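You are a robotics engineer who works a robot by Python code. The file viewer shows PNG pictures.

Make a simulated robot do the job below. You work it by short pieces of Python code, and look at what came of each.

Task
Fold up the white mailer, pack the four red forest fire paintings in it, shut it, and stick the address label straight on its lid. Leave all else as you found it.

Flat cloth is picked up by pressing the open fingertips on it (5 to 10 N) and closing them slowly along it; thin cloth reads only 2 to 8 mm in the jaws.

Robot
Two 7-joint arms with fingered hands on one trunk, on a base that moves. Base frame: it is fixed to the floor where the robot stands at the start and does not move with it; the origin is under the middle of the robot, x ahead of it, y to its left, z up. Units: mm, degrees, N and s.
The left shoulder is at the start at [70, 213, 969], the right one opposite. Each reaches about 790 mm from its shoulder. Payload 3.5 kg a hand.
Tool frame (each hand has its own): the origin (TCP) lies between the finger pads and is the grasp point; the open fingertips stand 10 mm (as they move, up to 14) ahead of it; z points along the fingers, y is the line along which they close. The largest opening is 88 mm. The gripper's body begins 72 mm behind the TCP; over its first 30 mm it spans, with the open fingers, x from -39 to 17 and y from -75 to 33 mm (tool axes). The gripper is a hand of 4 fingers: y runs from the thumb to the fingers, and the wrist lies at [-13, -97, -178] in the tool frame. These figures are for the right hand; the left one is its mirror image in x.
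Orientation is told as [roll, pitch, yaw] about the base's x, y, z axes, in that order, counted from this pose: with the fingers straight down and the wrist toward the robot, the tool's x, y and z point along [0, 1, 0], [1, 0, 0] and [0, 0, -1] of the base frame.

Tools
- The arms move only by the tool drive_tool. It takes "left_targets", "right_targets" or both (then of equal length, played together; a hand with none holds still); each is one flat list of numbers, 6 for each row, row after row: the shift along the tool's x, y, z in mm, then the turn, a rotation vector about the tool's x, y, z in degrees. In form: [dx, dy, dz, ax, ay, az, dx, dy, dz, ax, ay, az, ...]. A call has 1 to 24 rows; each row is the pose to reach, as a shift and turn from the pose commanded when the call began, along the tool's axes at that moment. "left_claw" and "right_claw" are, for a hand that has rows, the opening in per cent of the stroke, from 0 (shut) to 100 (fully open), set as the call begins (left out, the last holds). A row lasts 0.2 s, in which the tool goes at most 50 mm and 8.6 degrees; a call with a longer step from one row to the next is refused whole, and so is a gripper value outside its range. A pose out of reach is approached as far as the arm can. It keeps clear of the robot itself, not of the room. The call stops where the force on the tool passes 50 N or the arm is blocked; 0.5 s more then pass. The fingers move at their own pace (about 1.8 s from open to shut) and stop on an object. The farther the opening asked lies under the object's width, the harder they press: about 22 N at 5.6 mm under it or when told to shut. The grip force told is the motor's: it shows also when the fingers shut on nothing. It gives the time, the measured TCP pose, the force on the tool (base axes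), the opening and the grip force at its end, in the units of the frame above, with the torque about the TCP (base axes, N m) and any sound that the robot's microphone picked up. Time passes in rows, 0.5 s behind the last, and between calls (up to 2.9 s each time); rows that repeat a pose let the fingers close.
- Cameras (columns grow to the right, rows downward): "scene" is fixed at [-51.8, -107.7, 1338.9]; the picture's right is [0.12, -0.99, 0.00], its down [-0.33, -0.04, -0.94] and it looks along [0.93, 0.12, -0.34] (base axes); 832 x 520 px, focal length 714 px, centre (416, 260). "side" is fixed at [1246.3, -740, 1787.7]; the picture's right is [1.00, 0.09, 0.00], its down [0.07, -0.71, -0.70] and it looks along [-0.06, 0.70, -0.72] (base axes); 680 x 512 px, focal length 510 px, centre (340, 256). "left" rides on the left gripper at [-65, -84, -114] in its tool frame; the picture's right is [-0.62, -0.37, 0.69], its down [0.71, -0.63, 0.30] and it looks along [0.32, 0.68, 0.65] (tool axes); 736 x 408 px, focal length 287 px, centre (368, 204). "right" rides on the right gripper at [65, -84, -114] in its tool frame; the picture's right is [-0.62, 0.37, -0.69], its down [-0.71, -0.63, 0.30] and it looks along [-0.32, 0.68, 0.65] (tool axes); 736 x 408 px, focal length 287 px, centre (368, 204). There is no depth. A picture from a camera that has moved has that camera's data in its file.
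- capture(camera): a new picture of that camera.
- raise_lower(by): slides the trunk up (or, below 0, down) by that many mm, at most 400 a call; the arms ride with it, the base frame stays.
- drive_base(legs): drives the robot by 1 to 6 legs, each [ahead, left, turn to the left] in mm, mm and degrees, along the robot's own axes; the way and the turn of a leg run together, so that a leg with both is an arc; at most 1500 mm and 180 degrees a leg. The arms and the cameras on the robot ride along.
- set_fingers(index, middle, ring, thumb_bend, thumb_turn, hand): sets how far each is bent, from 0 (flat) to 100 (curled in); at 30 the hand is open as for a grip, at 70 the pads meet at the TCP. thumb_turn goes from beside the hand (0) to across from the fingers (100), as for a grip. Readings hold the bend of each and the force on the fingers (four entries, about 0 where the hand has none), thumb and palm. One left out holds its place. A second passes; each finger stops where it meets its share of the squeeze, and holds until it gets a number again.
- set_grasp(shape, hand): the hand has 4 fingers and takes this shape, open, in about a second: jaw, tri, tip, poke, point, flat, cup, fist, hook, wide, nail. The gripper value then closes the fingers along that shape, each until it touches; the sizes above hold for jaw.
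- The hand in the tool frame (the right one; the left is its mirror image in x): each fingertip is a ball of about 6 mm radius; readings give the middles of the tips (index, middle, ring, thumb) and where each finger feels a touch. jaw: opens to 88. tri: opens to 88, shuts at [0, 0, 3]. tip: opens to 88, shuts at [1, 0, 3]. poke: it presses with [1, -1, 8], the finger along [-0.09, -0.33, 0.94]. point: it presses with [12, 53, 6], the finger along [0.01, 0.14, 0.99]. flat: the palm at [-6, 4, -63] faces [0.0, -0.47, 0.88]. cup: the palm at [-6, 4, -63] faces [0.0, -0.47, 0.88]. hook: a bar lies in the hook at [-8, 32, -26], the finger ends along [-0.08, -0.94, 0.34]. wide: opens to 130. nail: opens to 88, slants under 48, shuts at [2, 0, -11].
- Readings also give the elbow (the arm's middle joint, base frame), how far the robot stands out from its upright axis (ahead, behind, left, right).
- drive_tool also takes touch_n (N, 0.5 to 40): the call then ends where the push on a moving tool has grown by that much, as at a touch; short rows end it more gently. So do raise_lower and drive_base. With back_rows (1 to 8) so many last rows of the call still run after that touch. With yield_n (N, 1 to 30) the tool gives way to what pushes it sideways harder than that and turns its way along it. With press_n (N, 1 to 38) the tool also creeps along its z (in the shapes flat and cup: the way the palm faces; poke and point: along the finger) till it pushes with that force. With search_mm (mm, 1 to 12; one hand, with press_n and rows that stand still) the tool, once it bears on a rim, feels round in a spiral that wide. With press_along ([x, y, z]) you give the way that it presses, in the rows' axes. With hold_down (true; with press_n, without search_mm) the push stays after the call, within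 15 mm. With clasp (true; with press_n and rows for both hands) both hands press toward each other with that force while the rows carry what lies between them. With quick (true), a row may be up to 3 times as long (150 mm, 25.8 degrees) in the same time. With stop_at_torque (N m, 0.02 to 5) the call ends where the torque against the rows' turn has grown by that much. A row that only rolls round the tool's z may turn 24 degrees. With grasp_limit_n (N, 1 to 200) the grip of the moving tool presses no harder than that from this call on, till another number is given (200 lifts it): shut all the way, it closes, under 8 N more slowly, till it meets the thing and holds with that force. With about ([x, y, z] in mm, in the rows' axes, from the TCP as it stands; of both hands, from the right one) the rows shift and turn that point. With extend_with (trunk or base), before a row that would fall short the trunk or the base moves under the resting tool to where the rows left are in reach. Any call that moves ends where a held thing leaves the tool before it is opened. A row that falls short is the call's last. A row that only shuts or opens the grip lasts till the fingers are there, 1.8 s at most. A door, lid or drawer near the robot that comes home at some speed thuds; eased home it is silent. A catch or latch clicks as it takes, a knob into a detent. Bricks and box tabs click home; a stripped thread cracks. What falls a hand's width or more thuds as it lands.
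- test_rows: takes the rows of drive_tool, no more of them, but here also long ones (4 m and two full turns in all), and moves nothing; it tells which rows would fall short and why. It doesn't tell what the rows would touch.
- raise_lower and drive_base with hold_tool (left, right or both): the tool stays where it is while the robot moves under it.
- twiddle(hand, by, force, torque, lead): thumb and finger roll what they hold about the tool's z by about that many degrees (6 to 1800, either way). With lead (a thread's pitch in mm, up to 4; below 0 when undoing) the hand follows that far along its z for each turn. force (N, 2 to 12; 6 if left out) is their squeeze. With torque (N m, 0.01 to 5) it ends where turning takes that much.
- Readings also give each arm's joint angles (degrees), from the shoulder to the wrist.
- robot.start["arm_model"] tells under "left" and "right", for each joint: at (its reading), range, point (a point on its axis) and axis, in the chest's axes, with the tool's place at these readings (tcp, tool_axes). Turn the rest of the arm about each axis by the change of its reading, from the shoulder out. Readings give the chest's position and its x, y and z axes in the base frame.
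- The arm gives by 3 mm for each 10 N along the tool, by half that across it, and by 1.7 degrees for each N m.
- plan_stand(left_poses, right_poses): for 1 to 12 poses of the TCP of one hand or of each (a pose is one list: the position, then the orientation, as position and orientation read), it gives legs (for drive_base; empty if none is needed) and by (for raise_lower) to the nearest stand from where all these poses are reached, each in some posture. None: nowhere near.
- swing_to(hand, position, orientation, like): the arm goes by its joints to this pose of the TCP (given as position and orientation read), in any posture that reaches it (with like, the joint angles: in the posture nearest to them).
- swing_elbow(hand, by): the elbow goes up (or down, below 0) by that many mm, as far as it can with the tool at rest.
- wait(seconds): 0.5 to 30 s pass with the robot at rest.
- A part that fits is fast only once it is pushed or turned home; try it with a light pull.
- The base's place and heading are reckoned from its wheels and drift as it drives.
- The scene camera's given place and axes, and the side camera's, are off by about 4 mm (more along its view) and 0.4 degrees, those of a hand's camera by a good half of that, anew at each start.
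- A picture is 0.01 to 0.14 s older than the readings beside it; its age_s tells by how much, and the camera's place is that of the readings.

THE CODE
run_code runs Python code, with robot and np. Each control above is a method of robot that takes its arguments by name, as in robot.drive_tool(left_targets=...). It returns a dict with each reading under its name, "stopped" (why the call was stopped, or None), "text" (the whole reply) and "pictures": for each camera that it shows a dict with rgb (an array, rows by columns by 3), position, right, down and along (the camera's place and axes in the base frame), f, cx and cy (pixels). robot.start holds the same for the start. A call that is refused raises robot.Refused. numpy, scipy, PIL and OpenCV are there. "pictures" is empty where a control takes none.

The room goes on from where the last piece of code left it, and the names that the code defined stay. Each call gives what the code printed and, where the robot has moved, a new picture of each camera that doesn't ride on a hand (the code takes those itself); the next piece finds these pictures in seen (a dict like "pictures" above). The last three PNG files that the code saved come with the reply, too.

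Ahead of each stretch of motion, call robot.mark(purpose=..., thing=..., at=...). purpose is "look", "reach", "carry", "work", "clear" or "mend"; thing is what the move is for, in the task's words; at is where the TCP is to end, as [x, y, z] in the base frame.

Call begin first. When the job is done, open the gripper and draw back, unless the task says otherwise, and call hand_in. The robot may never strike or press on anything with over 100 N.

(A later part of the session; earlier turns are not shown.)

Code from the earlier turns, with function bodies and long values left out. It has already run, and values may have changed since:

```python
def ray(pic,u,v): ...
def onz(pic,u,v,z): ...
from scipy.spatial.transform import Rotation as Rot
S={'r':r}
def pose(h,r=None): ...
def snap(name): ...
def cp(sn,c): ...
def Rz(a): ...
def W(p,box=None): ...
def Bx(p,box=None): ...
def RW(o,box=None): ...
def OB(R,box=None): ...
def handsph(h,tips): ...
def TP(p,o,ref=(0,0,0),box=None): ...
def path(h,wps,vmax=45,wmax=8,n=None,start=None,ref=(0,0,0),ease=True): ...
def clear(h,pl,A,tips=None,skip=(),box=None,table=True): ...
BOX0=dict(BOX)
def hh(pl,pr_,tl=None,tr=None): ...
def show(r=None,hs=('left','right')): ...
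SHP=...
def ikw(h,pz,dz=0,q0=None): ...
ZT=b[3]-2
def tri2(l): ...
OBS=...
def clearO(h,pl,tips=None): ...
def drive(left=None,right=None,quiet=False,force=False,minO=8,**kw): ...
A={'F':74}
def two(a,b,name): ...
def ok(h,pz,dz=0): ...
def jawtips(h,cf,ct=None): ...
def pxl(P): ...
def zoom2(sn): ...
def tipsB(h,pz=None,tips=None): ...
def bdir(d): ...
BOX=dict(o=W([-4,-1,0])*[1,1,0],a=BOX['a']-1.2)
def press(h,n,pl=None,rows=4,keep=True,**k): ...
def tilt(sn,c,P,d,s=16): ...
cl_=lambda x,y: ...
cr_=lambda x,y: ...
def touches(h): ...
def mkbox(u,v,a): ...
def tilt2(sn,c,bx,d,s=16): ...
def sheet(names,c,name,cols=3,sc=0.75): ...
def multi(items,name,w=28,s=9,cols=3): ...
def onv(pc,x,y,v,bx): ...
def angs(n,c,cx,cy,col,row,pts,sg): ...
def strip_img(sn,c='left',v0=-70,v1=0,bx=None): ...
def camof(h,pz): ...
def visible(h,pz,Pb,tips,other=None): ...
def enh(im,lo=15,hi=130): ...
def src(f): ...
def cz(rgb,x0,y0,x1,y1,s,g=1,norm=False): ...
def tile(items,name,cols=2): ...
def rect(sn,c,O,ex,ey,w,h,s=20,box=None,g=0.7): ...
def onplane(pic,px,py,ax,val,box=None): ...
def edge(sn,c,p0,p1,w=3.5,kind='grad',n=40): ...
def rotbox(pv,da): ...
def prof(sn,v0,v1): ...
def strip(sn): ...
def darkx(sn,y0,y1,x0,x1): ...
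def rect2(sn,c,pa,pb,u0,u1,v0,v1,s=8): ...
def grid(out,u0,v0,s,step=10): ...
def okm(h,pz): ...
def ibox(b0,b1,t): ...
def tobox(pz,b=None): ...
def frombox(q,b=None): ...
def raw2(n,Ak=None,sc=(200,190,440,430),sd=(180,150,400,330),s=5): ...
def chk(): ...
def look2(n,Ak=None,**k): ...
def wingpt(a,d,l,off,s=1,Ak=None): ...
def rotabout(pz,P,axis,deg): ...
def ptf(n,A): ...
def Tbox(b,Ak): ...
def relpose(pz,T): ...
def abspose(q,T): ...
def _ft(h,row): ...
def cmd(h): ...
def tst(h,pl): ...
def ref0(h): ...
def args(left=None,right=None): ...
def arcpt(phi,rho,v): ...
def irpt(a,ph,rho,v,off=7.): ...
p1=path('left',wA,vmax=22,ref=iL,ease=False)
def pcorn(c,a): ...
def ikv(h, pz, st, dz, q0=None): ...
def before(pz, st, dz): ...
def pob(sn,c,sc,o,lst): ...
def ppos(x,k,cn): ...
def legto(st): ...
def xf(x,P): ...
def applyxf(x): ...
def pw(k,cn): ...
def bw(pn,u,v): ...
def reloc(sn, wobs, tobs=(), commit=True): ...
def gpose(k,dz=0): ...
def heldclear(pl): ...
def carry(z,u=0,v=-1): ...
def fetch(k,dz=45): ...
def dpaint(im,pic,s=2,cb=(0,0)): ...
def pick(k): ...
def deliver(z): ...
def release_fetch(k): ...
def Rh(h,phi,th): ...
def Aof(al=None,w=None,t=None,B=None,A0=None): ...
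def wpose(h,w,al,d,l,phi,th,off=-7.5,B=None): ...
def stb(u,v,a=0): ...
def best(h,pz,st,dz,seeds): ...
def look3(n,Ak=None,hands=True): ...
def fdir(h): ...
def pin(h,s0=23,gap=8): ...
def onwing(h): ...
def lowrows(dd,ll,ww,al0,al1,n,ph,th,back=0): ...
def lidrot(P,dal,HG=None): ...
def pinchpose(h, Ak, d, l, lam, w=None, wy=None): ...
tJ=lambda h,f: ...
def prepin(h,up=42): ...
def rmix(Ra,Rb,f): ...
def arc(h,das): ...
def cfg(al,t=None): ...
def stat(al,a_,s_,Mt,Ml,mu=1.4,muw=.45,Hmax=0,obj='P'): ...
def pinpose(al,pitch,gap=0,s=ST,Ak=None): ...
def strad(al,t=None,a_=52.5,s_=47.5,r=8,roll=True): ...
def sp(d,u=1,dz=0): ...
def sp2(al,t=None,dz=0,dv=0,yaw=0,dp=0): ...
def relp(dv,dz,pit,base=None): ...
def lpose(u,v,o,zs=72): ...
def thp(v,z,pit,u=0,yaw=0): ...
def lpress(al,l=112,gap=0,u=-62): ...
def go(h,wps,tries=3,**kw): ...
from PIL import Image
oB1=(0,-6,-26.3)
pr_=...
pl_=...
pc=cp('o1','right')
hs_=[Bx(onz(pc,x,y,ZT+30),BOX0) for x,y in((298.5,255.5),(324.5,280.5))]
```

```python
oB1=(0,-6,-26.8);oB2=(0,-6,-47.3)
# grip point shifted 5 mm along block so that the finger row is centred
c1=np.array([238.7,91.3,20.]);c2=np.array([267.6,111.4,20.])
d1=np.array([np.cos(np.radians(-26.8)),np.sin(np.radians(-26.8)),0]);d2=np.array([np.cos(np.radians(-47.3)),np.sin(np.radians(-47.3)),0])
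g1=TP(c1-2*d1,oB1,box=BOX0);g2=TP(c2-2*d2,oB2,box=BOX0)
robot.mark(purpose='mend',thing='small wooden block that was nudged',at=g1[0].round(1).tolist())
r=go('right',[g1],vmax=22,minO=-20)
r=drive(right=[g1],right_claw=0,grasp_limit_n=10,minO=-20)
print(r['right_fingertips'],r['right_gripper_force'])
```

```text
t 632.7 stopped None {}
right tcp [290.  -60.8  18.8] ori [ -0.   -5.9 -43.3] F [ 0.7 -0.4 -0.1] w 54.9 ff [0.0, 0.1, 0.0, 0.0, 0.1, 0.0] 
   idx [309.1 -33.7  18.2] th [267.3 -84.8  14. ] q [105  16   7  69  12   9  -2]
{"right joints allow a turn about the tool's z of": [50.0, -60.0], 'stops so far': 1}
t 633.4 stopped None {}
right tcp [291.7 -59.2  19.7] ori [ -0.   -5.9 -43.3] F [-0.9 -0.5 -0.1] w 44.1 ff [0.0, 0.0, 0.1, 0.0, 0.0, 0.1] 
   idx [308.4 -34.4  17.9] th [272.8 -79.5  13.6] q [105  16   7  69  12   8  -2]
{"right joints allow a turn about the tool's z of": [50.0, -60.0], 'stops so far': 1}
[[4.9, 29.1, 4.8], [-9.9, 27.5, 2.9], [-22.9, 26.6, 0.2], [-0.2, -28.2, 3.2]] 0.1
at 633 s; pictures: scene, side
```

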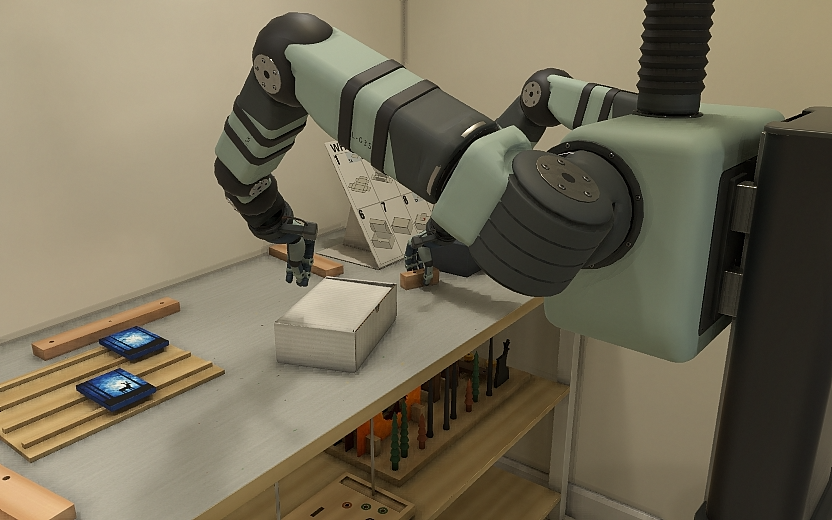

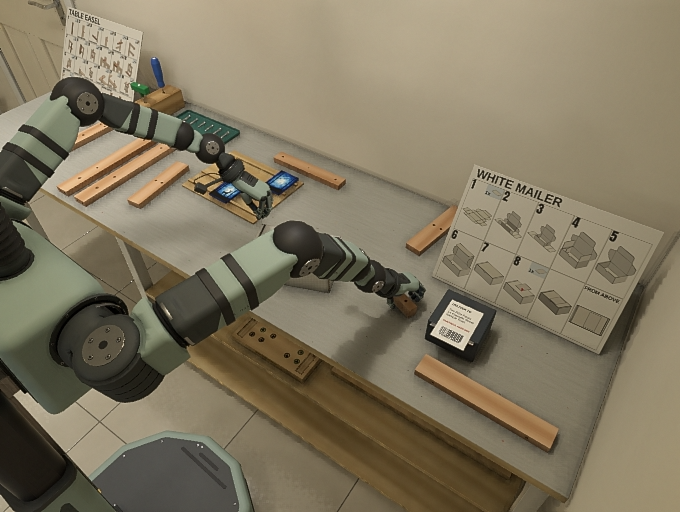

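```python
def grip(h,c,n=1,**k):
    r=robot.drive_tool(**{h+'_targets':[0.]*6*n,h+'_claw':c},**k);S['r']=r;show(r,[h]);print(r[h+'_fingertips'],r[h+'_gripper_force']);return r
r=grip('right',0,n=2,grasp_limit_n=10)
if 18<r['right_width']<30 and r['right_gripper_force']>5:
    up=np.array([0,0,7.])
    robot.mark(purpose='mend',thing='small wooden block that was nudged',at=g2[0].round(1).tolist())
    pl=path('right',[(g1[0]+up,g1[1]),(g2[0]+up,g2[1]),(g2[0]+[0,0,0.3],g2[1])],start=ref0('right'),vmax=12,wmax=6)
    r=drive(right=pl,minO=-30)
snap('o2');two(Image.fromarray(cp('o2','right')['rgb']).resize((1472,816)),cz(cp('o2','scene')['rgb'],385,245,455,305,12),'b.png')
```

```text
t 635.0 stopped None {}
right tcp [291.7 -59.4  19.6] ori [ -0.   -5.9 -43.3] F [0.7 0.4 1.4] w 18.2 ff [5.4, 2.5, 1.6, 0.0, 9.5, 0.0] 
   idx [298.6 -46.4  16.8] th [278.7 -71.   15.6] q [105  16   7  69  12   8  -2]
{'left_mean force': [-0.03, 0.16, -0.06], 'right_mean force': [0.18, -0.01, 0.56], 'right_touch': [[5.1, 10.2, 3.3], [-9.3, 8.9, 2.8], [-24.3, 8.4, 0.4], [1.0, -14.3, 2.7]], "right joints allow a turn about the tool's z of": [50.0, -60.0], 'stops so far': 1}
[[3.9, 13.9, 4.2], [-9.8, 13.8, 2.4], [-23.6, 12.9, 0.6], [1.5, -17.7, 2.2]] 9.8
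t 637.3 stopped None {}
right tcp [322.3 -50.9  22.3] ori [  0.2  -6.3 -64.2] F [ 0.6 -0.2 -0.7] w 17.9 ff [5.7, 2.4, 1.9, 0.0, 9.8, 0.0] 
   idx [331.7 -41.1  20.9] th [304.7 -58.4  18. ] q [97 11 12 51 30 -2 13]
{'right_touch': [[5.3, 10.6, 3.4], [-8.4, 9.4, 3.3], [-22.4, 7.9, 0.1], [-0.1, -15.0, 2.5]], "right joints allow a turn about the tool's z of": [20.0, -70.0], 'stops so far': 1}
at 637 s; pictures: scene, side, b.png
```

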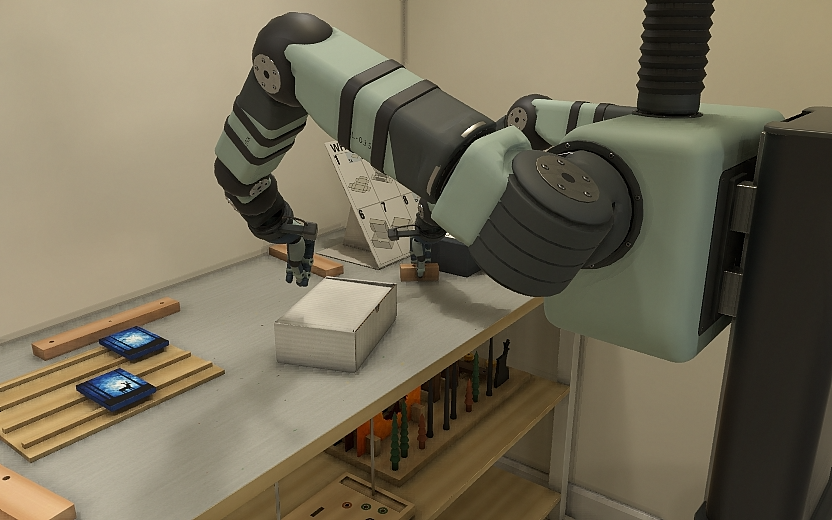

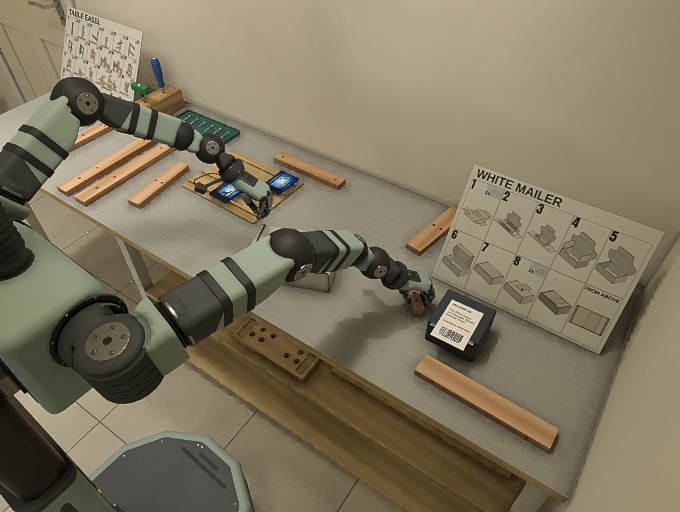

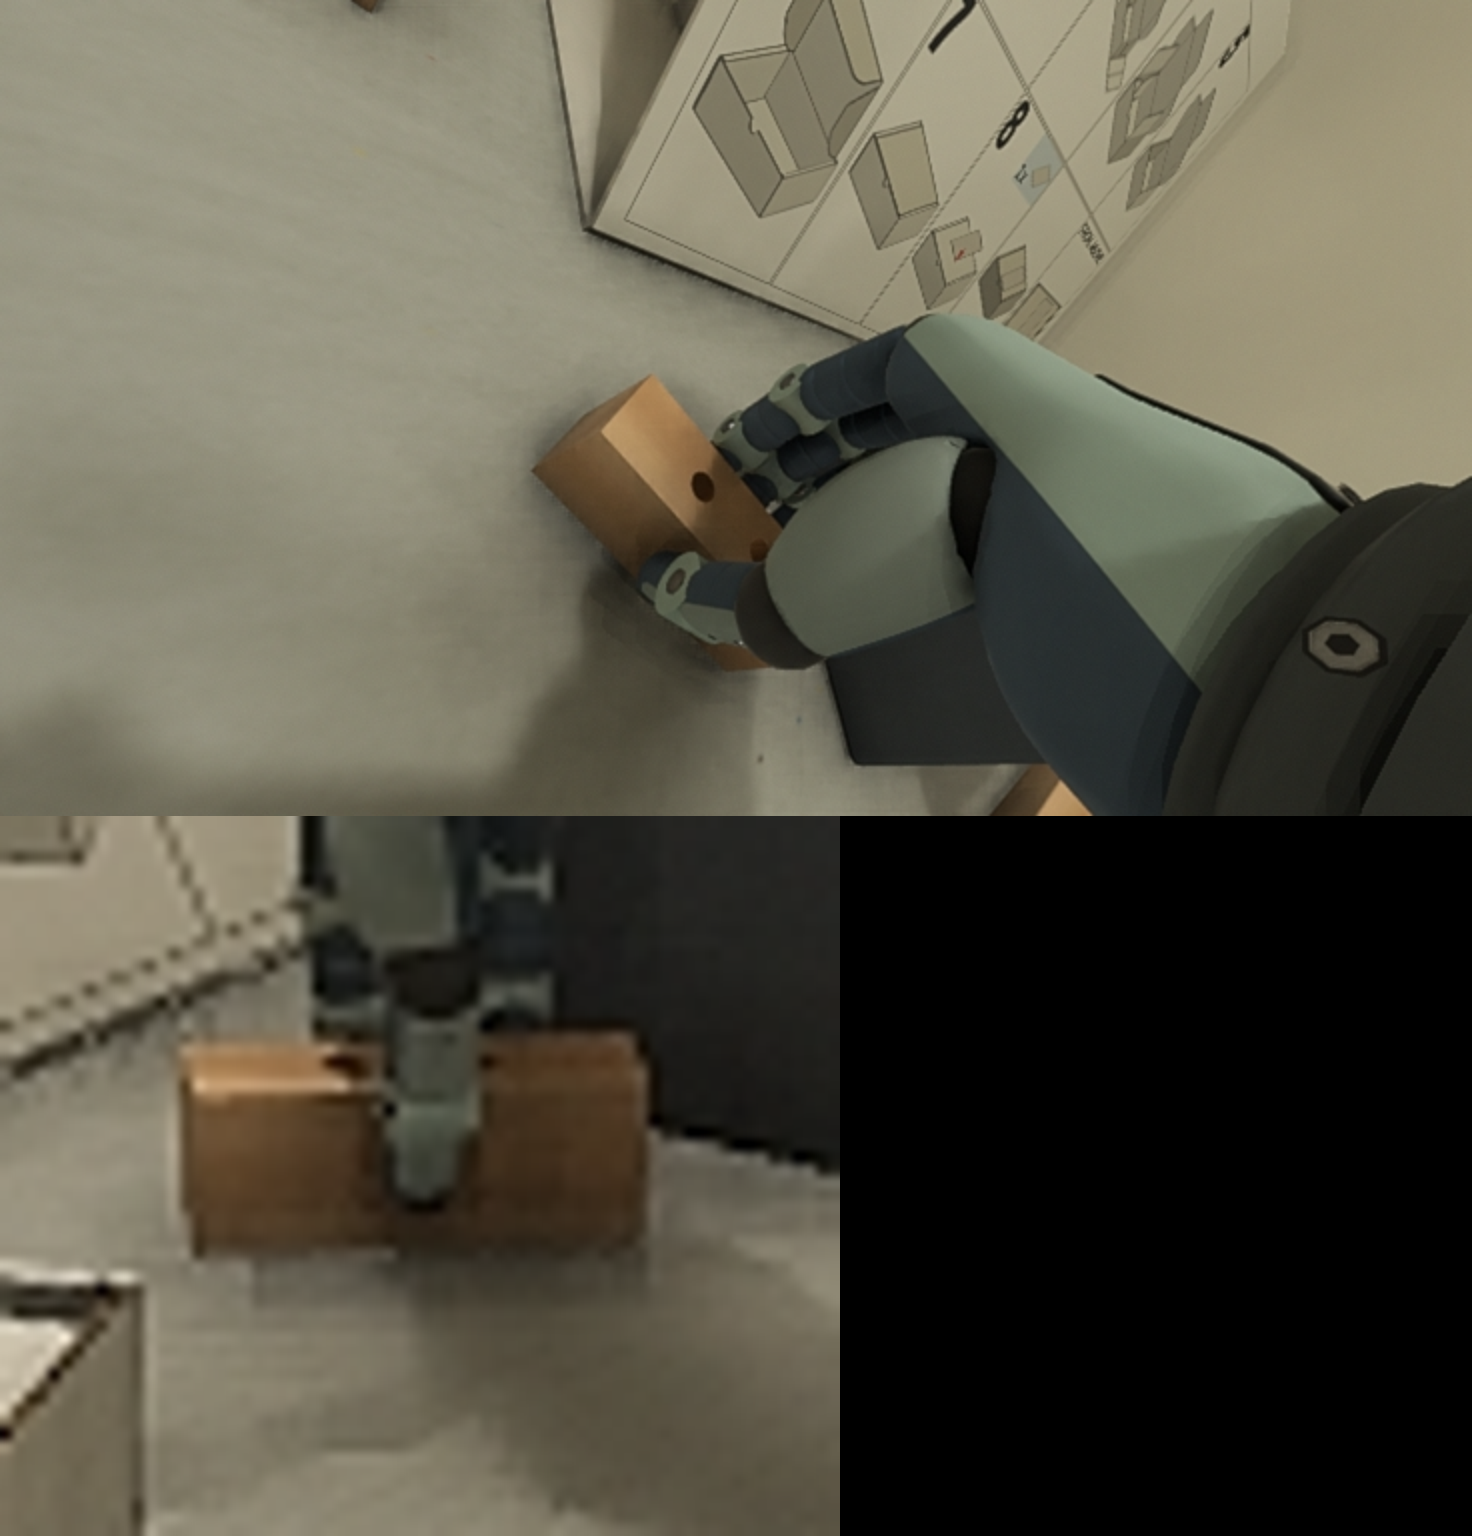

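```python
p_,R_=ref0('right')
r=drive(right=[(p_+[0,0,-2.6],R_)],minO=-30)
robot.mark(purpose='clear',thing='small wooden block',at=pose('right')[0].round(1).tolist())
r=grip('right',50)
OBS['block']=[266.5,111,-47,41,12.5,31]
print(SHP)
snap('o3');tile([cz(robot.start['pictures']['scene']['rgb'],385,245,455,305,12),cz(cp('o3','scene')['rgb'],385,245,455,305,12)],'b.png')
```

```text
t 638.3 stopped None {}
right tcp [323.6 -49.8  21.3] ori [  0.1  -6.3 -64.3] F [ 0.3 -0.   2. ] w 18.0 ff [5.6, 2.6, 1.9, 0.0, 10.2, 0.0] 
   idx [333.  -40.1  19.9] th [305.9 -57.8  16.7] q [96 11 12 50 30 -2 13]
{'right_touch': [[4.8, 10.3, 2.6], [-9.5, 9.4, 2.2], [-21.6, 8.3, 0.4], [0.2, -14.5, 2.8]], "right joints allow a turn about the tool's z of": [20.0, -70.0], 'stops so far': 1}
t 639.8 stopped None {}
right tcp [324.  -49.7  18.1] ori [  0.1  -6.3 -64.3] F [-0.6  0.2  0.2] w 41.7 ff [0.1, 0.0, 0.0, 0.1, 0.0, 0.0] 
   idx [347.2 -33.4  16.7] th [298.8 -62.3  11.4] q [96 11 12 50 30 -2 13]
{'left_mean force': [-0.07, -0.14, 0.22], 'right_mean force': [0.19, 0.15, 0.75], "right joints allow a turn about the tool's z of": [20.0, -70.0], 'stops so far': 1}
[[4.6, 27.7, 4.4], [-10.7, 28.5, 2.9], [-23.3, 28.7, 0.0], [-0.5, -28.7, 3.5]] 0.1
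{'jaw': [[4.6, 49, 1.8], [-8.6, 49.7, 3.5], [-23.2, 49.8, 0], [0.6, -50.7, 1.4]], 'jaw0': [[5, 6, 3], [-9, 6, 3], [-23, 6, 0], [0, -7, 3]], 'flat': [[9.6, 80.8, -21.1], [-8.9, 88.7, -15.6], [-28.1, 82.2, -19.7], [34.9, 47.0, -39.7]]}
at 640 s; pictures: scene, side, b.png
```

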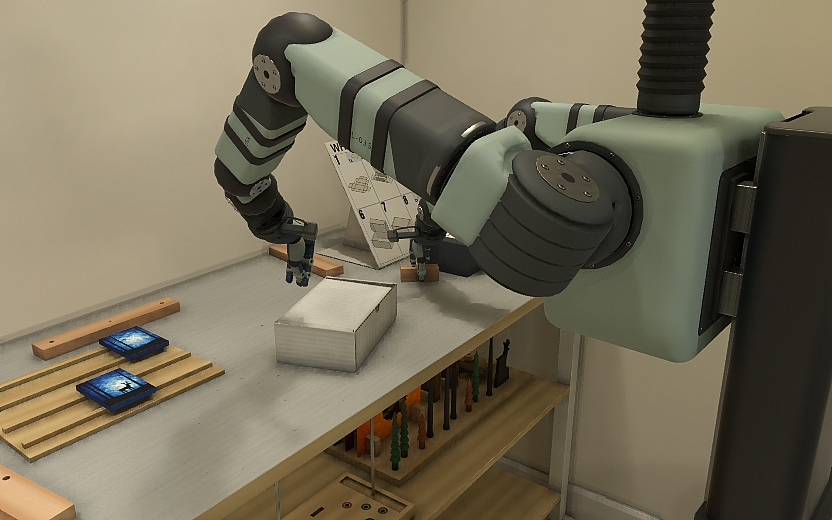

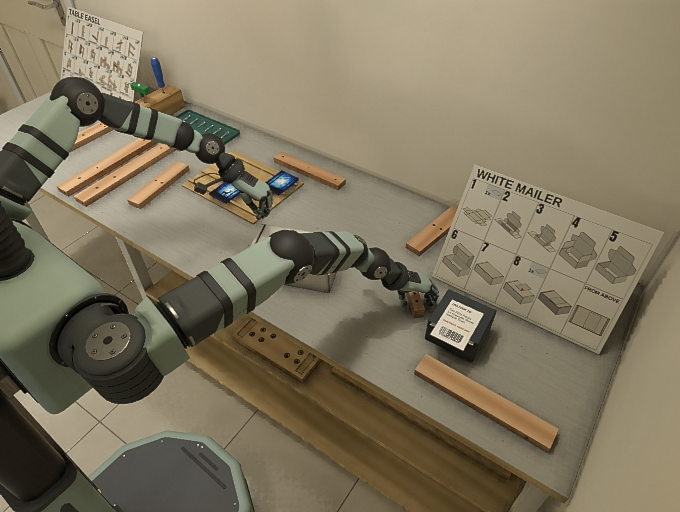

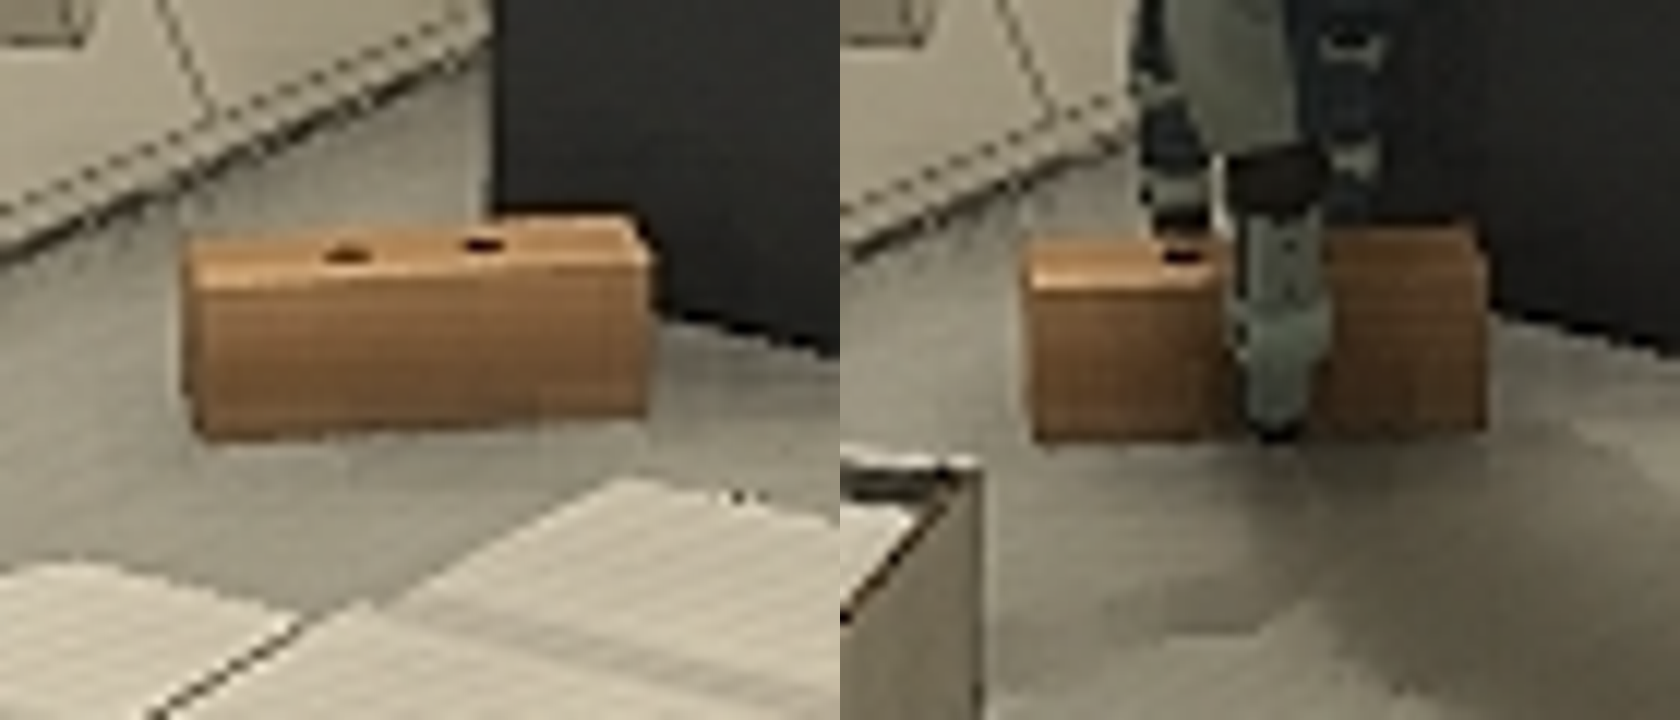

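```python
def Rlab(pitch,yaw,psi,box):
    R=RW((0,pitch,yaw),box);return R@Rot.from_euler('y',psi,degrees=True).as_matrix()
print(OB(Rlab(-60,0,10,BOX0),BOX0),(Rz(BOX0['a']).T@Rlab(-60,0,10,BOX0)).round(2))
for psi in (0,-10,-18):
  for pit in (-55,-62,-70):
    pzl=(W((384,4,80),BOX0),Rlab(pit,-2.5,psi,BOX0));pzb=(W((0,-45,88)),Rlab(pit,0,psi,BOX))
    o=[]
    for pz in (pzl,pzb):
        best=max([ikw('right',pz,0,q0) for q0 in ([90,20,10,90,0,70,-10],[80,60,40,90,-40,40,-60],[60,0,-10,80,30,80,20],[70,70,70,100,-60,10,-80],[40,40,40,90,0,80,0])],key=lambda t:t[2]-5*t[1])
        o.append((best[0].tolist(),best[1],best[2]))
    nm_,c,rad=handsph('right',jawtips('right',.45));q=Bx(pzl[0]+c@pzl[1].T,BOX0);i=(q[:,2]-rad).argmin()
    print(psi,pit,o,nm_[i],q[i].round(),rad[i])
```

```text
[ 10. -60.  -0.] [[-1.  -0.  -0.2]
 [-0.1  0.5  0.8]
 [ 0.1  0.9 -0.5]]
0 -55 [([53, 65, 72, 58, -55, -4, -79], 0, 29), ([58, 39, 67, 101, -59, 25, -127], 0, 25)] thT [383.  -9.  57.] 6.0
0 -62 [([75, 22, -49, 55, -47, 92, 6], 0, 23), ([48, 37, 76, 96, -62, 15, -131], 0, 22)] cam [ 308. -145.   56.] 21.0
0 -70 [([70, 28, -40, 43, -49, 93, -1], 0, 22), ([40, 34, 85, 89, -64, 2, -132], 0, 20)] ring0 [ 388. -196.   49.] 38.0
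-10 -55 [([84, 16, -47, 71, -42, 86, 1], 0, 29), ([51, 34, 74, 101, -66, 31, -144], 0, 18)] cam [ 289. -135.   66.] 21.0
-10 -62 [([81, 19, -42, 67, -37, 91, 2], 0, 24), ([42, 32, 82, 96, -67, 19, -146], 0, 17)] cam [ 289. -132.   49.] 21.0
-10 -70 [([77, 22, -35, 60, -34, 96, 2], 0, 19), ([35, 29, 90, 89, -68, 6, -145], 0, 16)] cam [ 289. -126.   30.] 21.0
-18 -55 [([89, 16, -38, 77, -34, 84, -5], 0, 31), ([100, -4, 23, 105, 27, 98, -6], 0, 17)] cam [ 275. -123.   59.] 21.0
-18 -62 [([86, 19, -33, 73, -28, 90, -1], 0, 25), ([37, 27, 88, 95, -72, 20, -158], 0, 12)] cam [ 275. -119.   43.] 21.0
-18 -70 [([81, 22, -27, 67, -24, 95, 0], 0, 20), ([31, 24, 94, 88, -72, 7, -155], 0, 12)] cam [ 275. -113.   25.] 21.0
at 640 s; pictures: none, as the robot has not moved
```

```python
def labplan(psi,pit):
    Rg=Rlab(pit,-2.5,psi,BOX0);G=W((384,4,80),BOX0);pre=(G-45*Rg[:,2]+[0,0,-6],Rg)
    p0,R0=ref0('right')
    w=[(p0+[0,0,32],R0),(W((272,65,85),BOX0),rmix(R0,Rg,.3)),(W((310,-15,100),BOX0),rmix(R0,Rg,.7)),pre]
    Rb=Rlab(pit,0,psi,BOX)
    rest=[(G,Rg),(G+[0,0,50],Rg),(W((200,-30,150),BOX0),rmix(Rg,Rb,.5)),(W((0,-45,140)),Rb),(W((0,-45,86)),Rlab(pit-6,0,psi,BOX)),(W((0,-75,84)),Rlab(pit-6,0,psi,BOX))]
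    return w,rest
for psi in (0,-10,-18):
    w,rest=labplan(psi,-60)
    print(psi,robot.test_rows(**args(None,w+rest))['text'][:500])
w,rest=labplan(-10,-60)
pl=path('right',w,start=ref0('right'),vmax=35)
print(len(pl),clearO('right',pl))
```

```text
0 every row is in reach
right fingertips at the last pose, as now bent (base frame): [[1049.0, 84.0, 909.0], [1063.0, 81.0, 909.0], [1075.0, 75.0, 910.0], [1049.0, 60.0, 857.0]]
-10 every row is in reach
right fingertips at the last pose, as now bent (base frame): [[1050.0, 85.0, 908.0], [1063.0, 79.0, 910.0], [1074.0, 72.0, 912.0], [1049.0, 60.0, 857.0]]
-18 every row is in reach
right fingertips at the last pose, as now bent (base frame): [[1050.0, 85.0, 908.0], [1063.0, 78.0, 910.0], [1073.0, 69.0, 913.0], [1050.0, 59.0, 857.0]]
11 [(9, 'ring', 'disp'), (12, 'ring', 'disp'), (16, 'ringT', 'disp'), (18, 'ringT', 'disp'), (21, 'ringT', 'disp'), (27, 'midT', 'disp'), (23, 'thT', 'disp'), (25, 'thT', 'disp'), (31, 'thT', 'disp'), (32, 'thT', 'disp'), (31, 'thT', 'disp')]
at 640 s; pictures: scene, side
```

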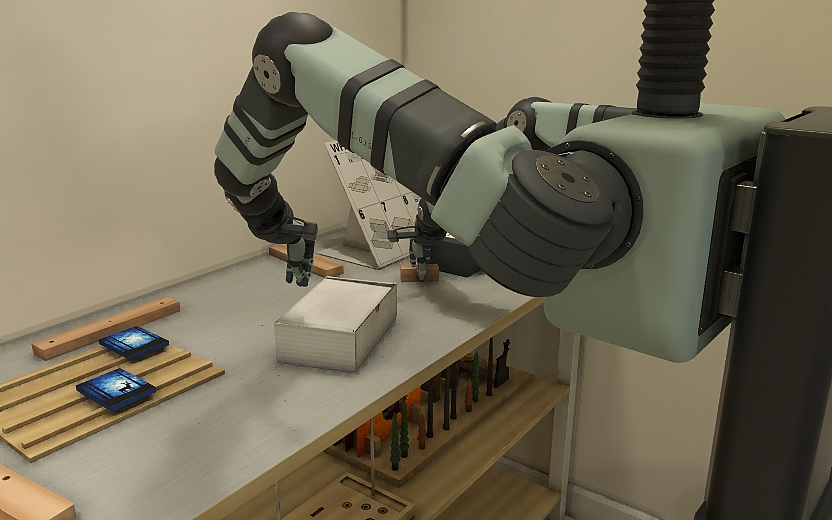

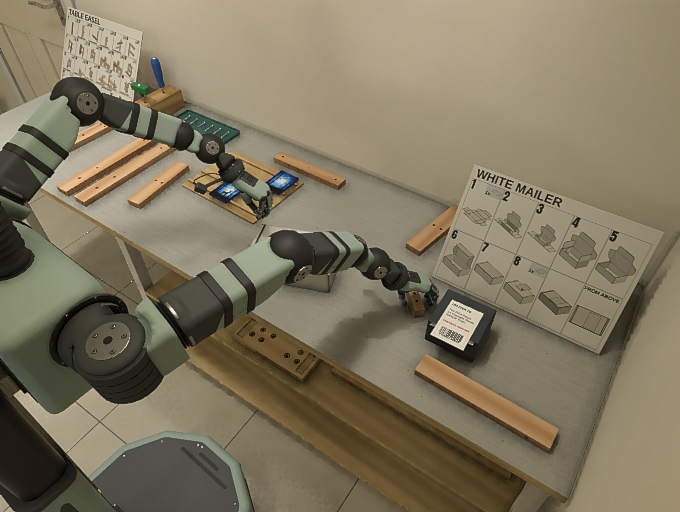

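```python
w,rest=labplan(0,-62)
w[-1]=(w[-1][0]+W((0,-8,0),BOX0)-W((0,0,0),BOX0),w[-1][1])
pl=path('right',w,start=ref0('right'),vmax=35)
print(len(pl),clearO('right',pl),clearO('right',pl[-1:],jawtips('right',1.)))
robot.mark(purpose='reach',thing='address label',at=pl[-1][0].round(1).tolist())
r=drive(right=pl)
print(Bx(pose('right')[0],BOX0),OB(pose('right')[1],BOX0),r['right_elbow'])
snap('o4');two(Image.fromarray(cp('o4','right')['rgb']).resize((1472,816),Image.BICUBIC),cz(cp('o4','side')['rgb'],390,280,510,400,8),'b.png')
```

```text
12 [(9, 'ring', 'disp'), (12, 'ring', 'disp'), (15, 'ring', 'disp'), (17, 'ringT', 'disp'), (19, 'ringT', 'disp'), (23, 'ringT', 'disp'), (29, 'midT', 'disp'), (22, 'thT', 'disp'), (27, 'thT', 'disp'), (35, 'thT', 'disp'), (38, 'idxT', 'disp'), (38, 'idxT', 'disp')] [(19, 'thT', 'bar2')]
t 642.8 stopped None {}
right tcp [ 391.9 -233.7   96.3] ori [ -0.1 -62.1 -19. ] F [ 0.7  0.5 -0.4] w 41.9 ff [0.0, 0.0, 0.0, 0.1, 0.0, 0.1] 
   idx [ 393.  -216.3  118.7] th [ 389.  -243.6   69.3] q [ 70  17 -65  66 -64 109   1]
{"right joints allow a turn about the tool's z of": [270.0, -60.0], 'stops so far': 1}
[383.4 -44.7  96.3] [ -0.1 -62.1  -2.4] [1134.6, -246.0, 1066.4]
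at 643 s; pictures: scene, side, b.png
```

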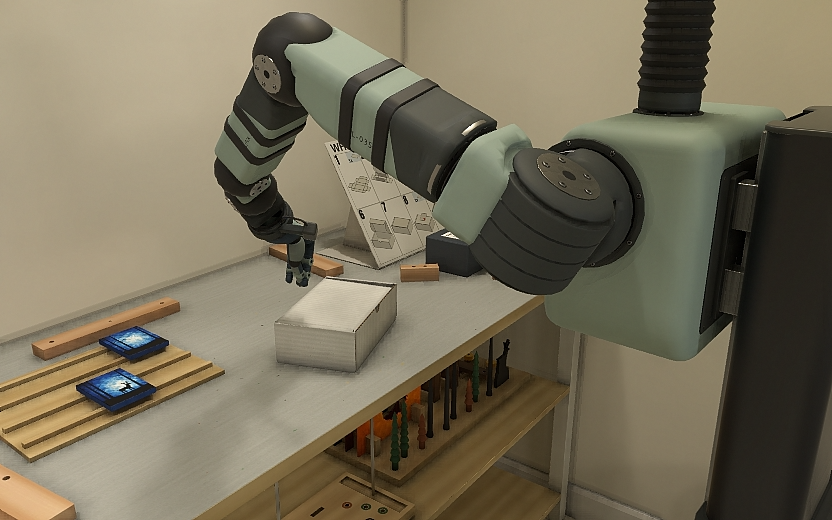

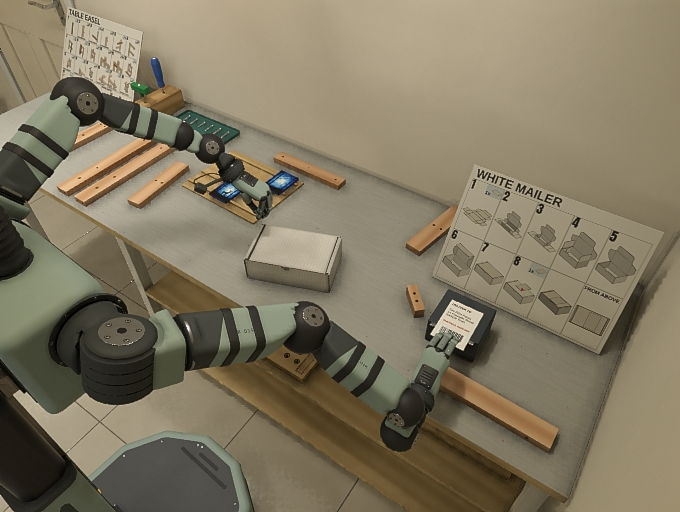

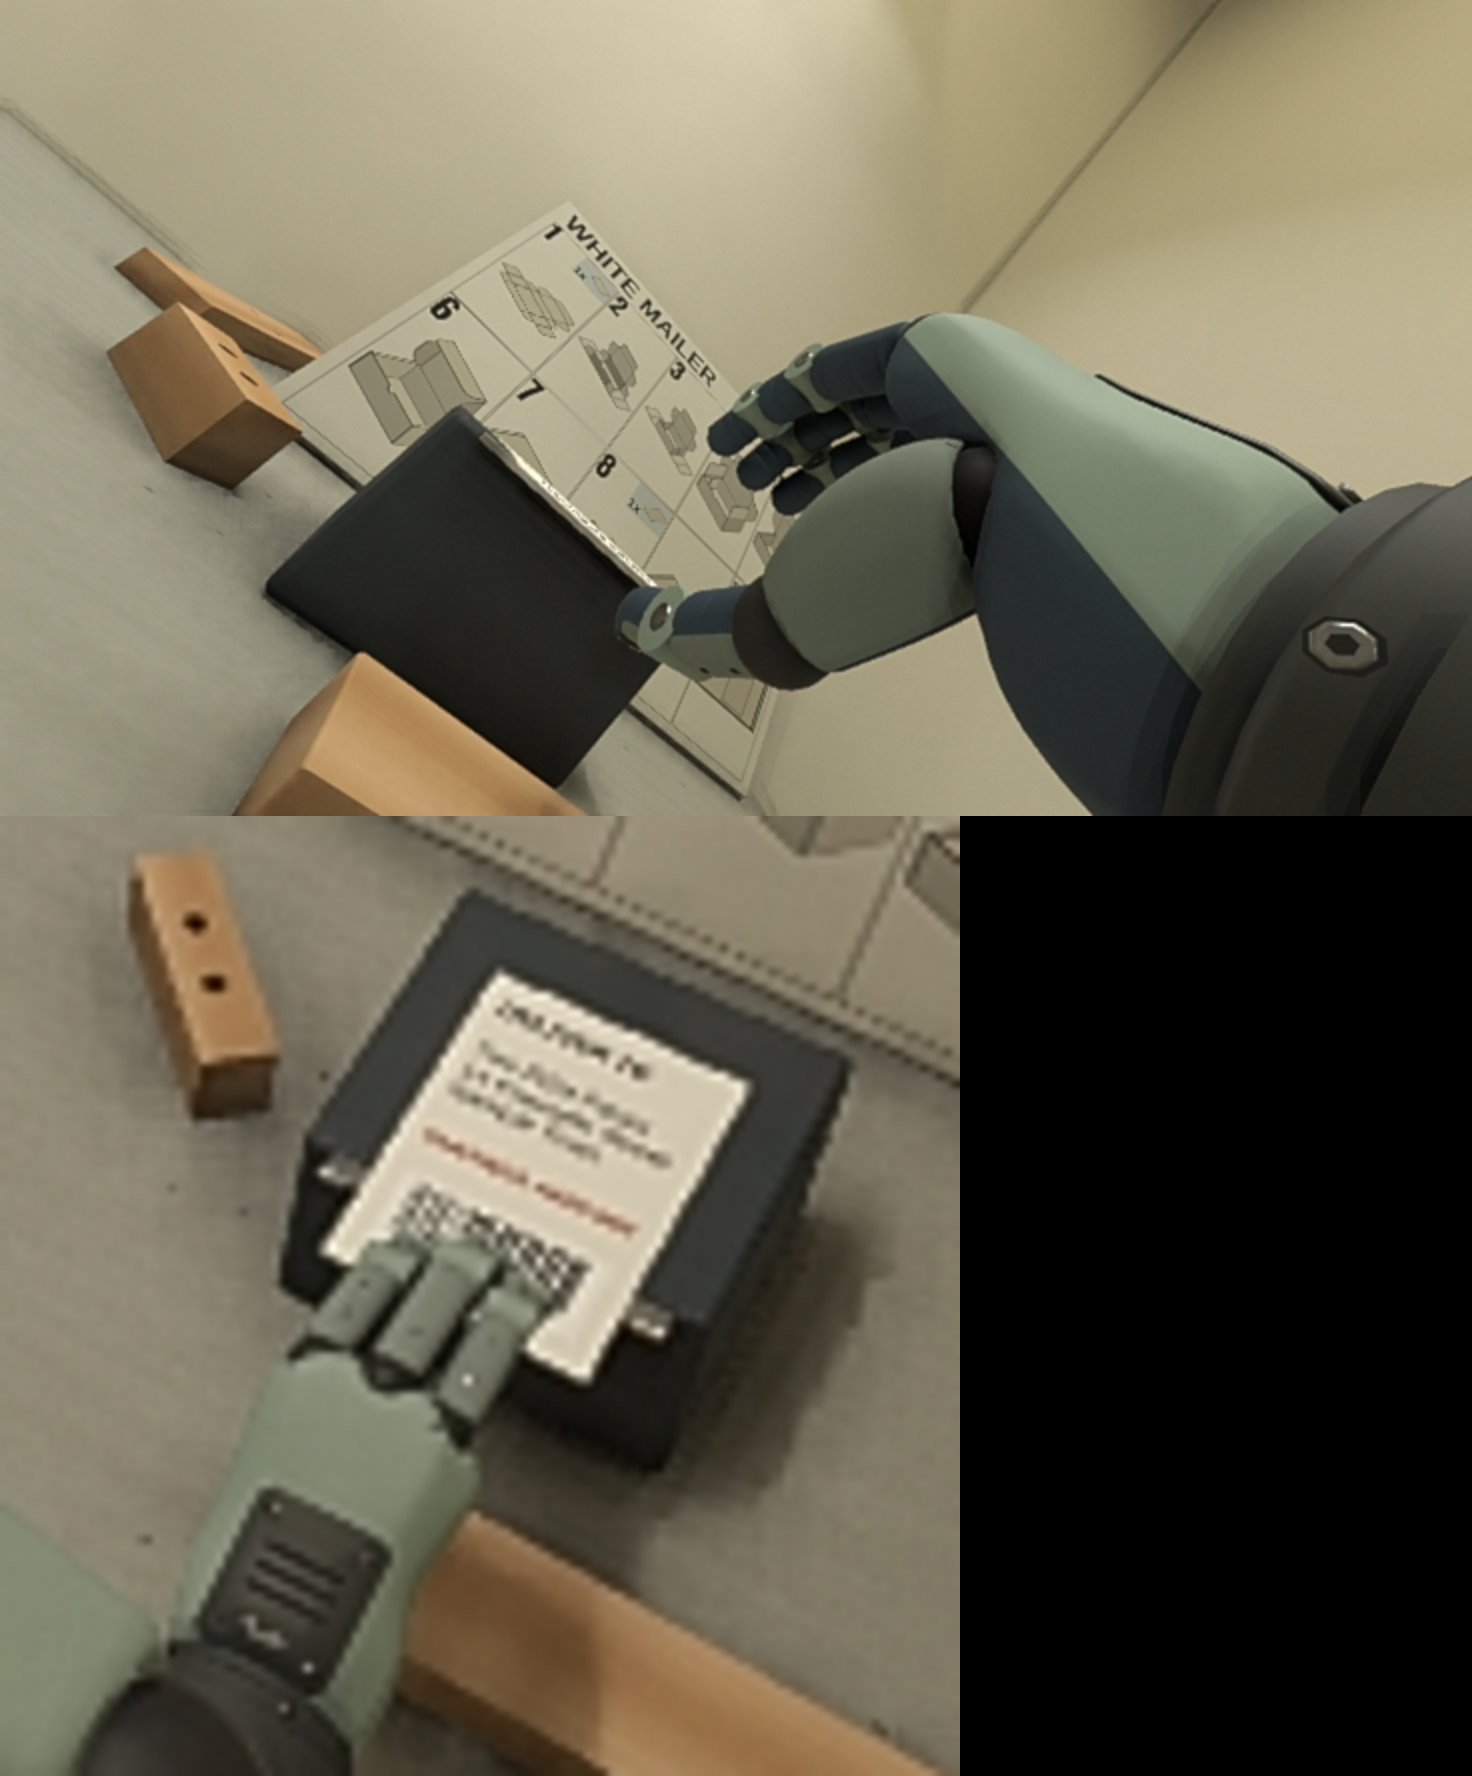

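```python
pc=cp('o4','right');print(Bx(pc['position'],BOX0))
two(cz(pc['rgb'],220,195,350,305,10),cz(cp('o1','right')['rgb'],440,290,560,408,7),'b.png')
ps=cp('o4','side')
for z in (70,75):
    print(z,[Bx(onz(ps,390+x/8,280+(y-816)/8,ZT+z),BOX0).round(1).tolist() for x,y in ((320,1251),(589,1383),(752,1084),(500,968))])
```

```text
[ 312.7 -180.7   76.9]
70 [[344.4, -3.8, 70.0], [423.0, -6.9, 70.0], [426.4, 110.9, 70.0], [349.3, 114.5, 70.0]]
75 [[345.3, -7.4, 75.0], [423.5, -10.5, 75.0], [426.9, 106.7, 75.0], [350.1, 110.3, 75.0]]
at 643 s; pictures: b.png
```

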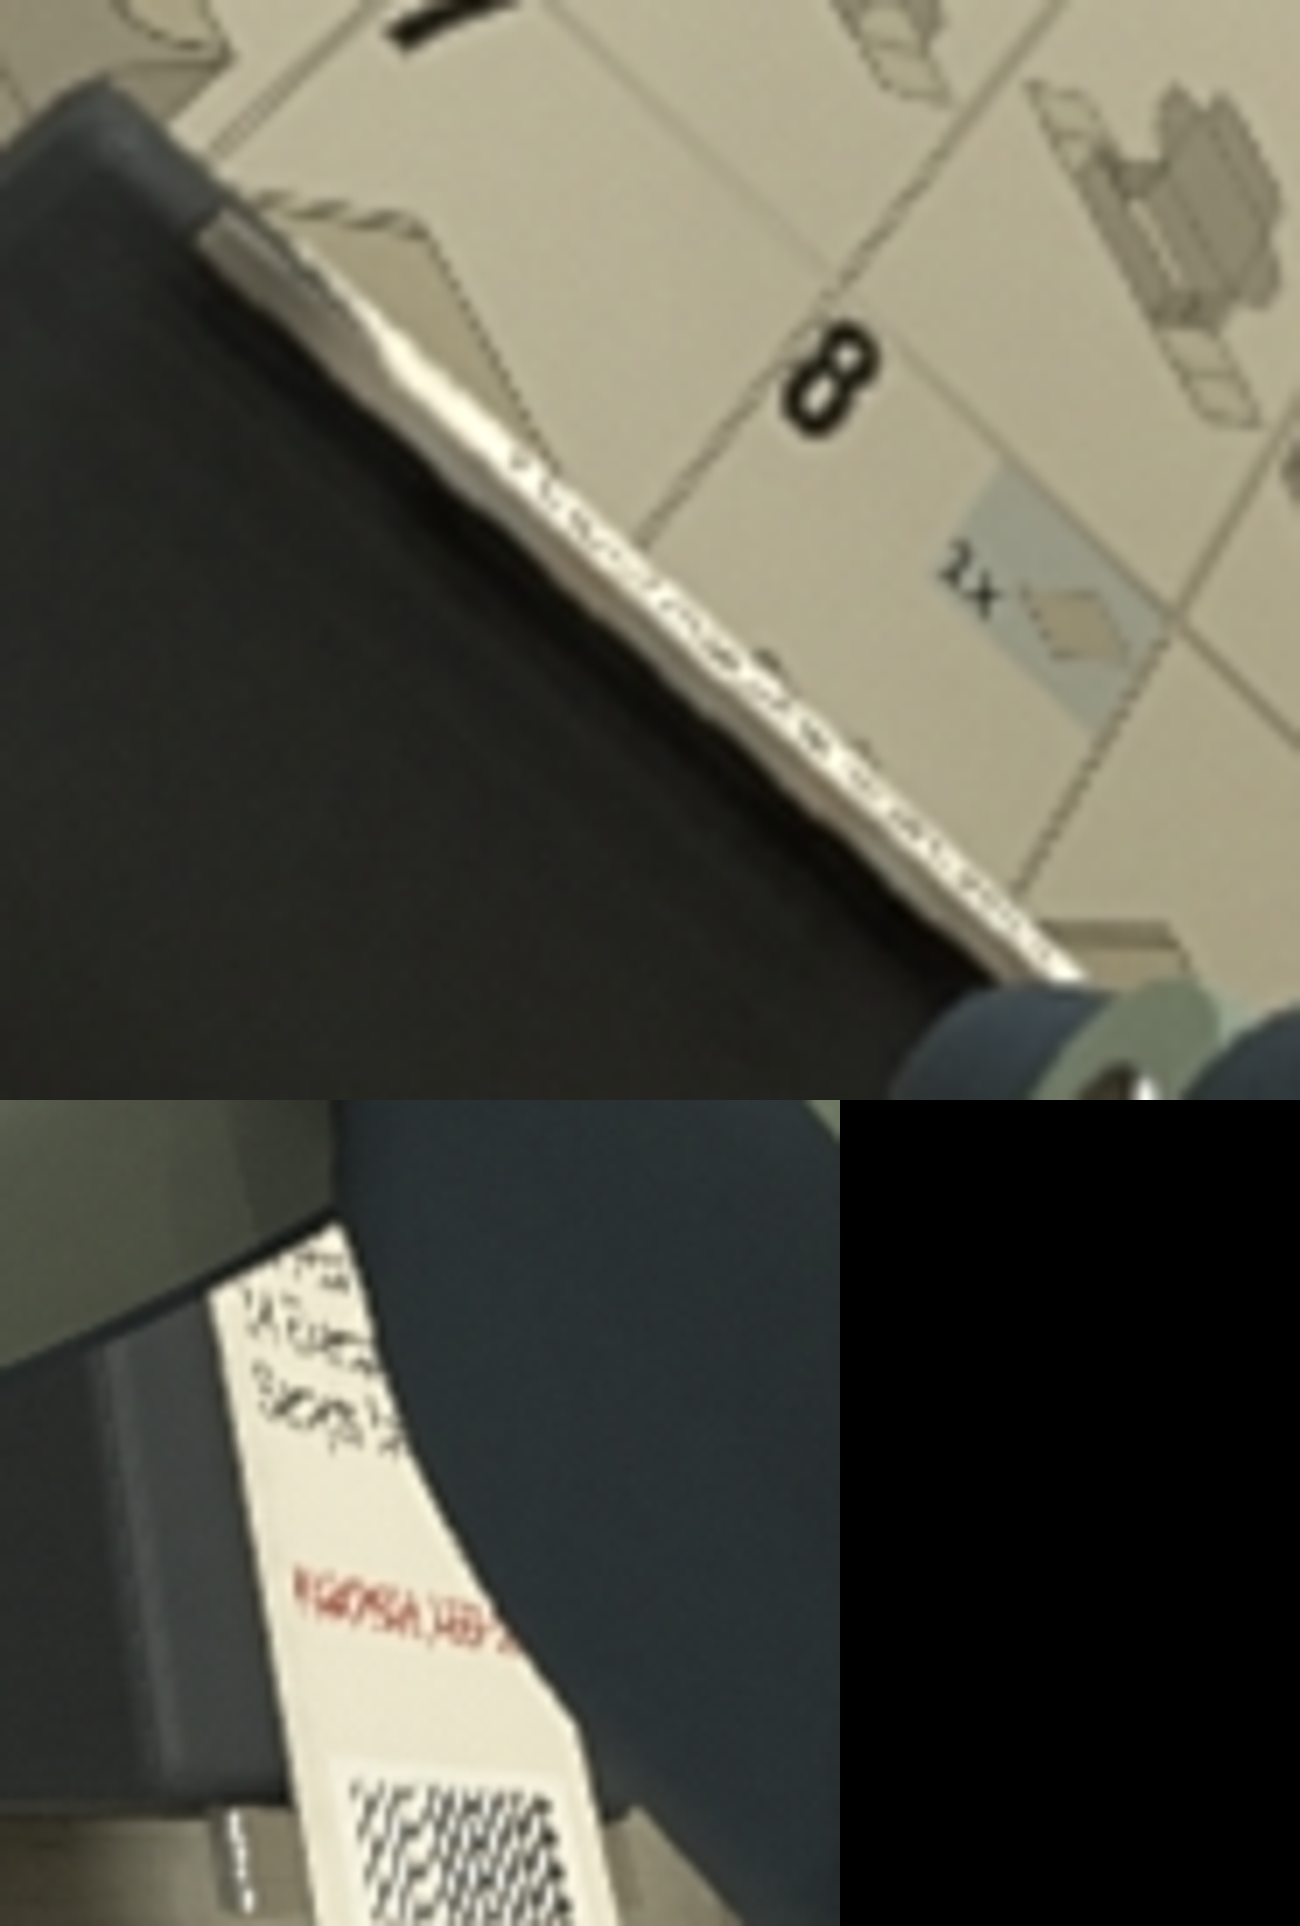

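```python
print(Bx(tri2([('o4','right',220+39.6,195+37.6),('o4','side',390+320/8,280+(1251-816)/8)]),BOX0))
# heights along the near edge (v=-7) for rays on lower outline of label
for x,y in ((396,376),(700,668),(1055,985)):
    o,d=ray(pc,220+x/10,195+y/10);o=Bx(o,BOX0);d=Rz(BOX0['a']).T@d
    print((o+d*(-7.5-o[1])/d[1]).round(1))
for x,y in ((290,240),(362,310)):
    o,d=ray(pc,220+x/10,195+y/10);o=Bx(o,BOX0);d=Rz(BOX0['a']).T@d
    print((o+d*(109-o[1])/d[1]).round(1),(o+d*(25-o[1])/d[1]).round(1))
# left edge from o1
p1=cp('o1','right')
for x,y in ((210,1295),(318,1925)):
    print(Bx(onz(p1,440+x/7,290+(y-1100)/7,ZT+73),BOX0).round(1))
for x,y in ((220,1810),(240,1920),(620,1820)):
    print('bar',Bx(onz(p1,440+x/7,290+(y-1100)/7,ZT+70),BOX0).round(1))
```

```text
Traceback (most recent call last):
  File "code463", line 1, in <module>
    print(Bx(tri2([('o4','right',220+39.6,195+37.6),('o4','side',390+320/8,280+(1251-816)/8)]),BOX0))
          ~~^^^^^^^^^^^^^^^^^^^^^^^^^^^^^^^^^^^^^^^^^^^^^^^^^^^^^^^^^^^^^^^^^^^^^^^^^^^^^^^^^^^^^^^^
  File "code17", line 7, in Bx
    b=box or BOX;return (np.asarray(p,float)-b['o']-[0,0,ZT])@Rz(b['a'])
                         ~~~~~~~~~~^^^^^^^^^
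ValueError: setting an array element with a sequence. The requested array has an inhomogeneous shape after 1 dimensions. The detected shape was (2,) + inhomogeneous part.
at 643 s; pictures: none, as the robot has not moved
```

```python
t_=tri2([('o4','right',220+39.6,195+37.6),('o4','side',390+320/8,280+(1251-816)/8)]);print(Bx(t_[0],BOX0),t_[1])
for x,y in ((396,376),(700,668),(1055,985)):
    o,d=ray(pc,220+x/10,195+y/10);o=Bx(o,BOX0);d=Rz(BOX0['a']).T@d
    print((o+d*(-7.5-o[1])/d[1]).round(1))
for x,y in ((290,240),(362,310)):
    o,d=ray(pc,220+x/10,195+y/10);o=Bx(o,BOX0);d=Rz(BOX0['a']).T@d
    print((o+d*(109-o[1])/d[1]).round(1),(o+d*(25-o[1])/d[1]).round(1))
p1=cp('o1','right')
for x,y in ((210,1295),(318,1925)):
    print(Bx(onz(p1,440+x/7,290+(y-1100)/7,ZT+73),BOX0).round(1))
for x,y in ((220,1810),(240,1920),(620,1820)):
    print('bar',Bx(onz(p1,440+x/7,290+(y-1100)/7,ZT+70),BOX0).round(1))
```

```text
[345.8  -7.1  74.3] [np.float64(0.6051024333828026), np.float64(0.6051024333828485)]
[346.3  -7.5  74.2]
[371.8  -7.5  73.7]
[404.2  -7.5  74.1]
[352.8 109.   74.8] [341.2  25.   75.4]
[362.1 109.   74.6] [347.8  25.   75.3]
[355.9  70.9  73. ]
[353.9  15.7  73. ]
bar [344.3  24.8  70. ]
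bar [344.6  16.4  70. ]
bar [450.7  21.5  70. ]
at 643 s; pictures: none, as the robot has not moved
```

```python
robot.mark(purpose='reach',thing='address label',at=W((385,2,78),BOX0).round(1).tolist())
S['r']=robot.set_grasp(shape='tri',hand='right');show(S['r'],['right']);print(S['r']['right_fingertips'],S['r']['right_bend'])
snap('o5');Image.fromarray(cp('o5','right')['rgb']).resize((1472,816),Image.BICUBIC).save('b.png')
```

```text
t 643.7 stopped None {}
right tcp [ 392.4 -234.    95.9] ori [  0.1 -62.1 -19.2] F [-0.3 -0.8  0.4] w 81.5 ff [0.1, 0.0, 0.0, 0.0, 0.0, 0.0] 
   idx [ 394.  -208.6  138.8] th [ 385.5 -254.8   51.9] q [ 70  17 -65  66 -64 109   1]
{'stops so far': 1}
[[6.9, 49.4, 1.6], [-6.6, 49.5, 2.5], [-21.0, -5.5, -43.7], [-0.3, -49.1, 1.2]] [30.0, 31.0, 93.0, 34.0, 97.0]
at 644 s; pictures: scene, side, b.png
```

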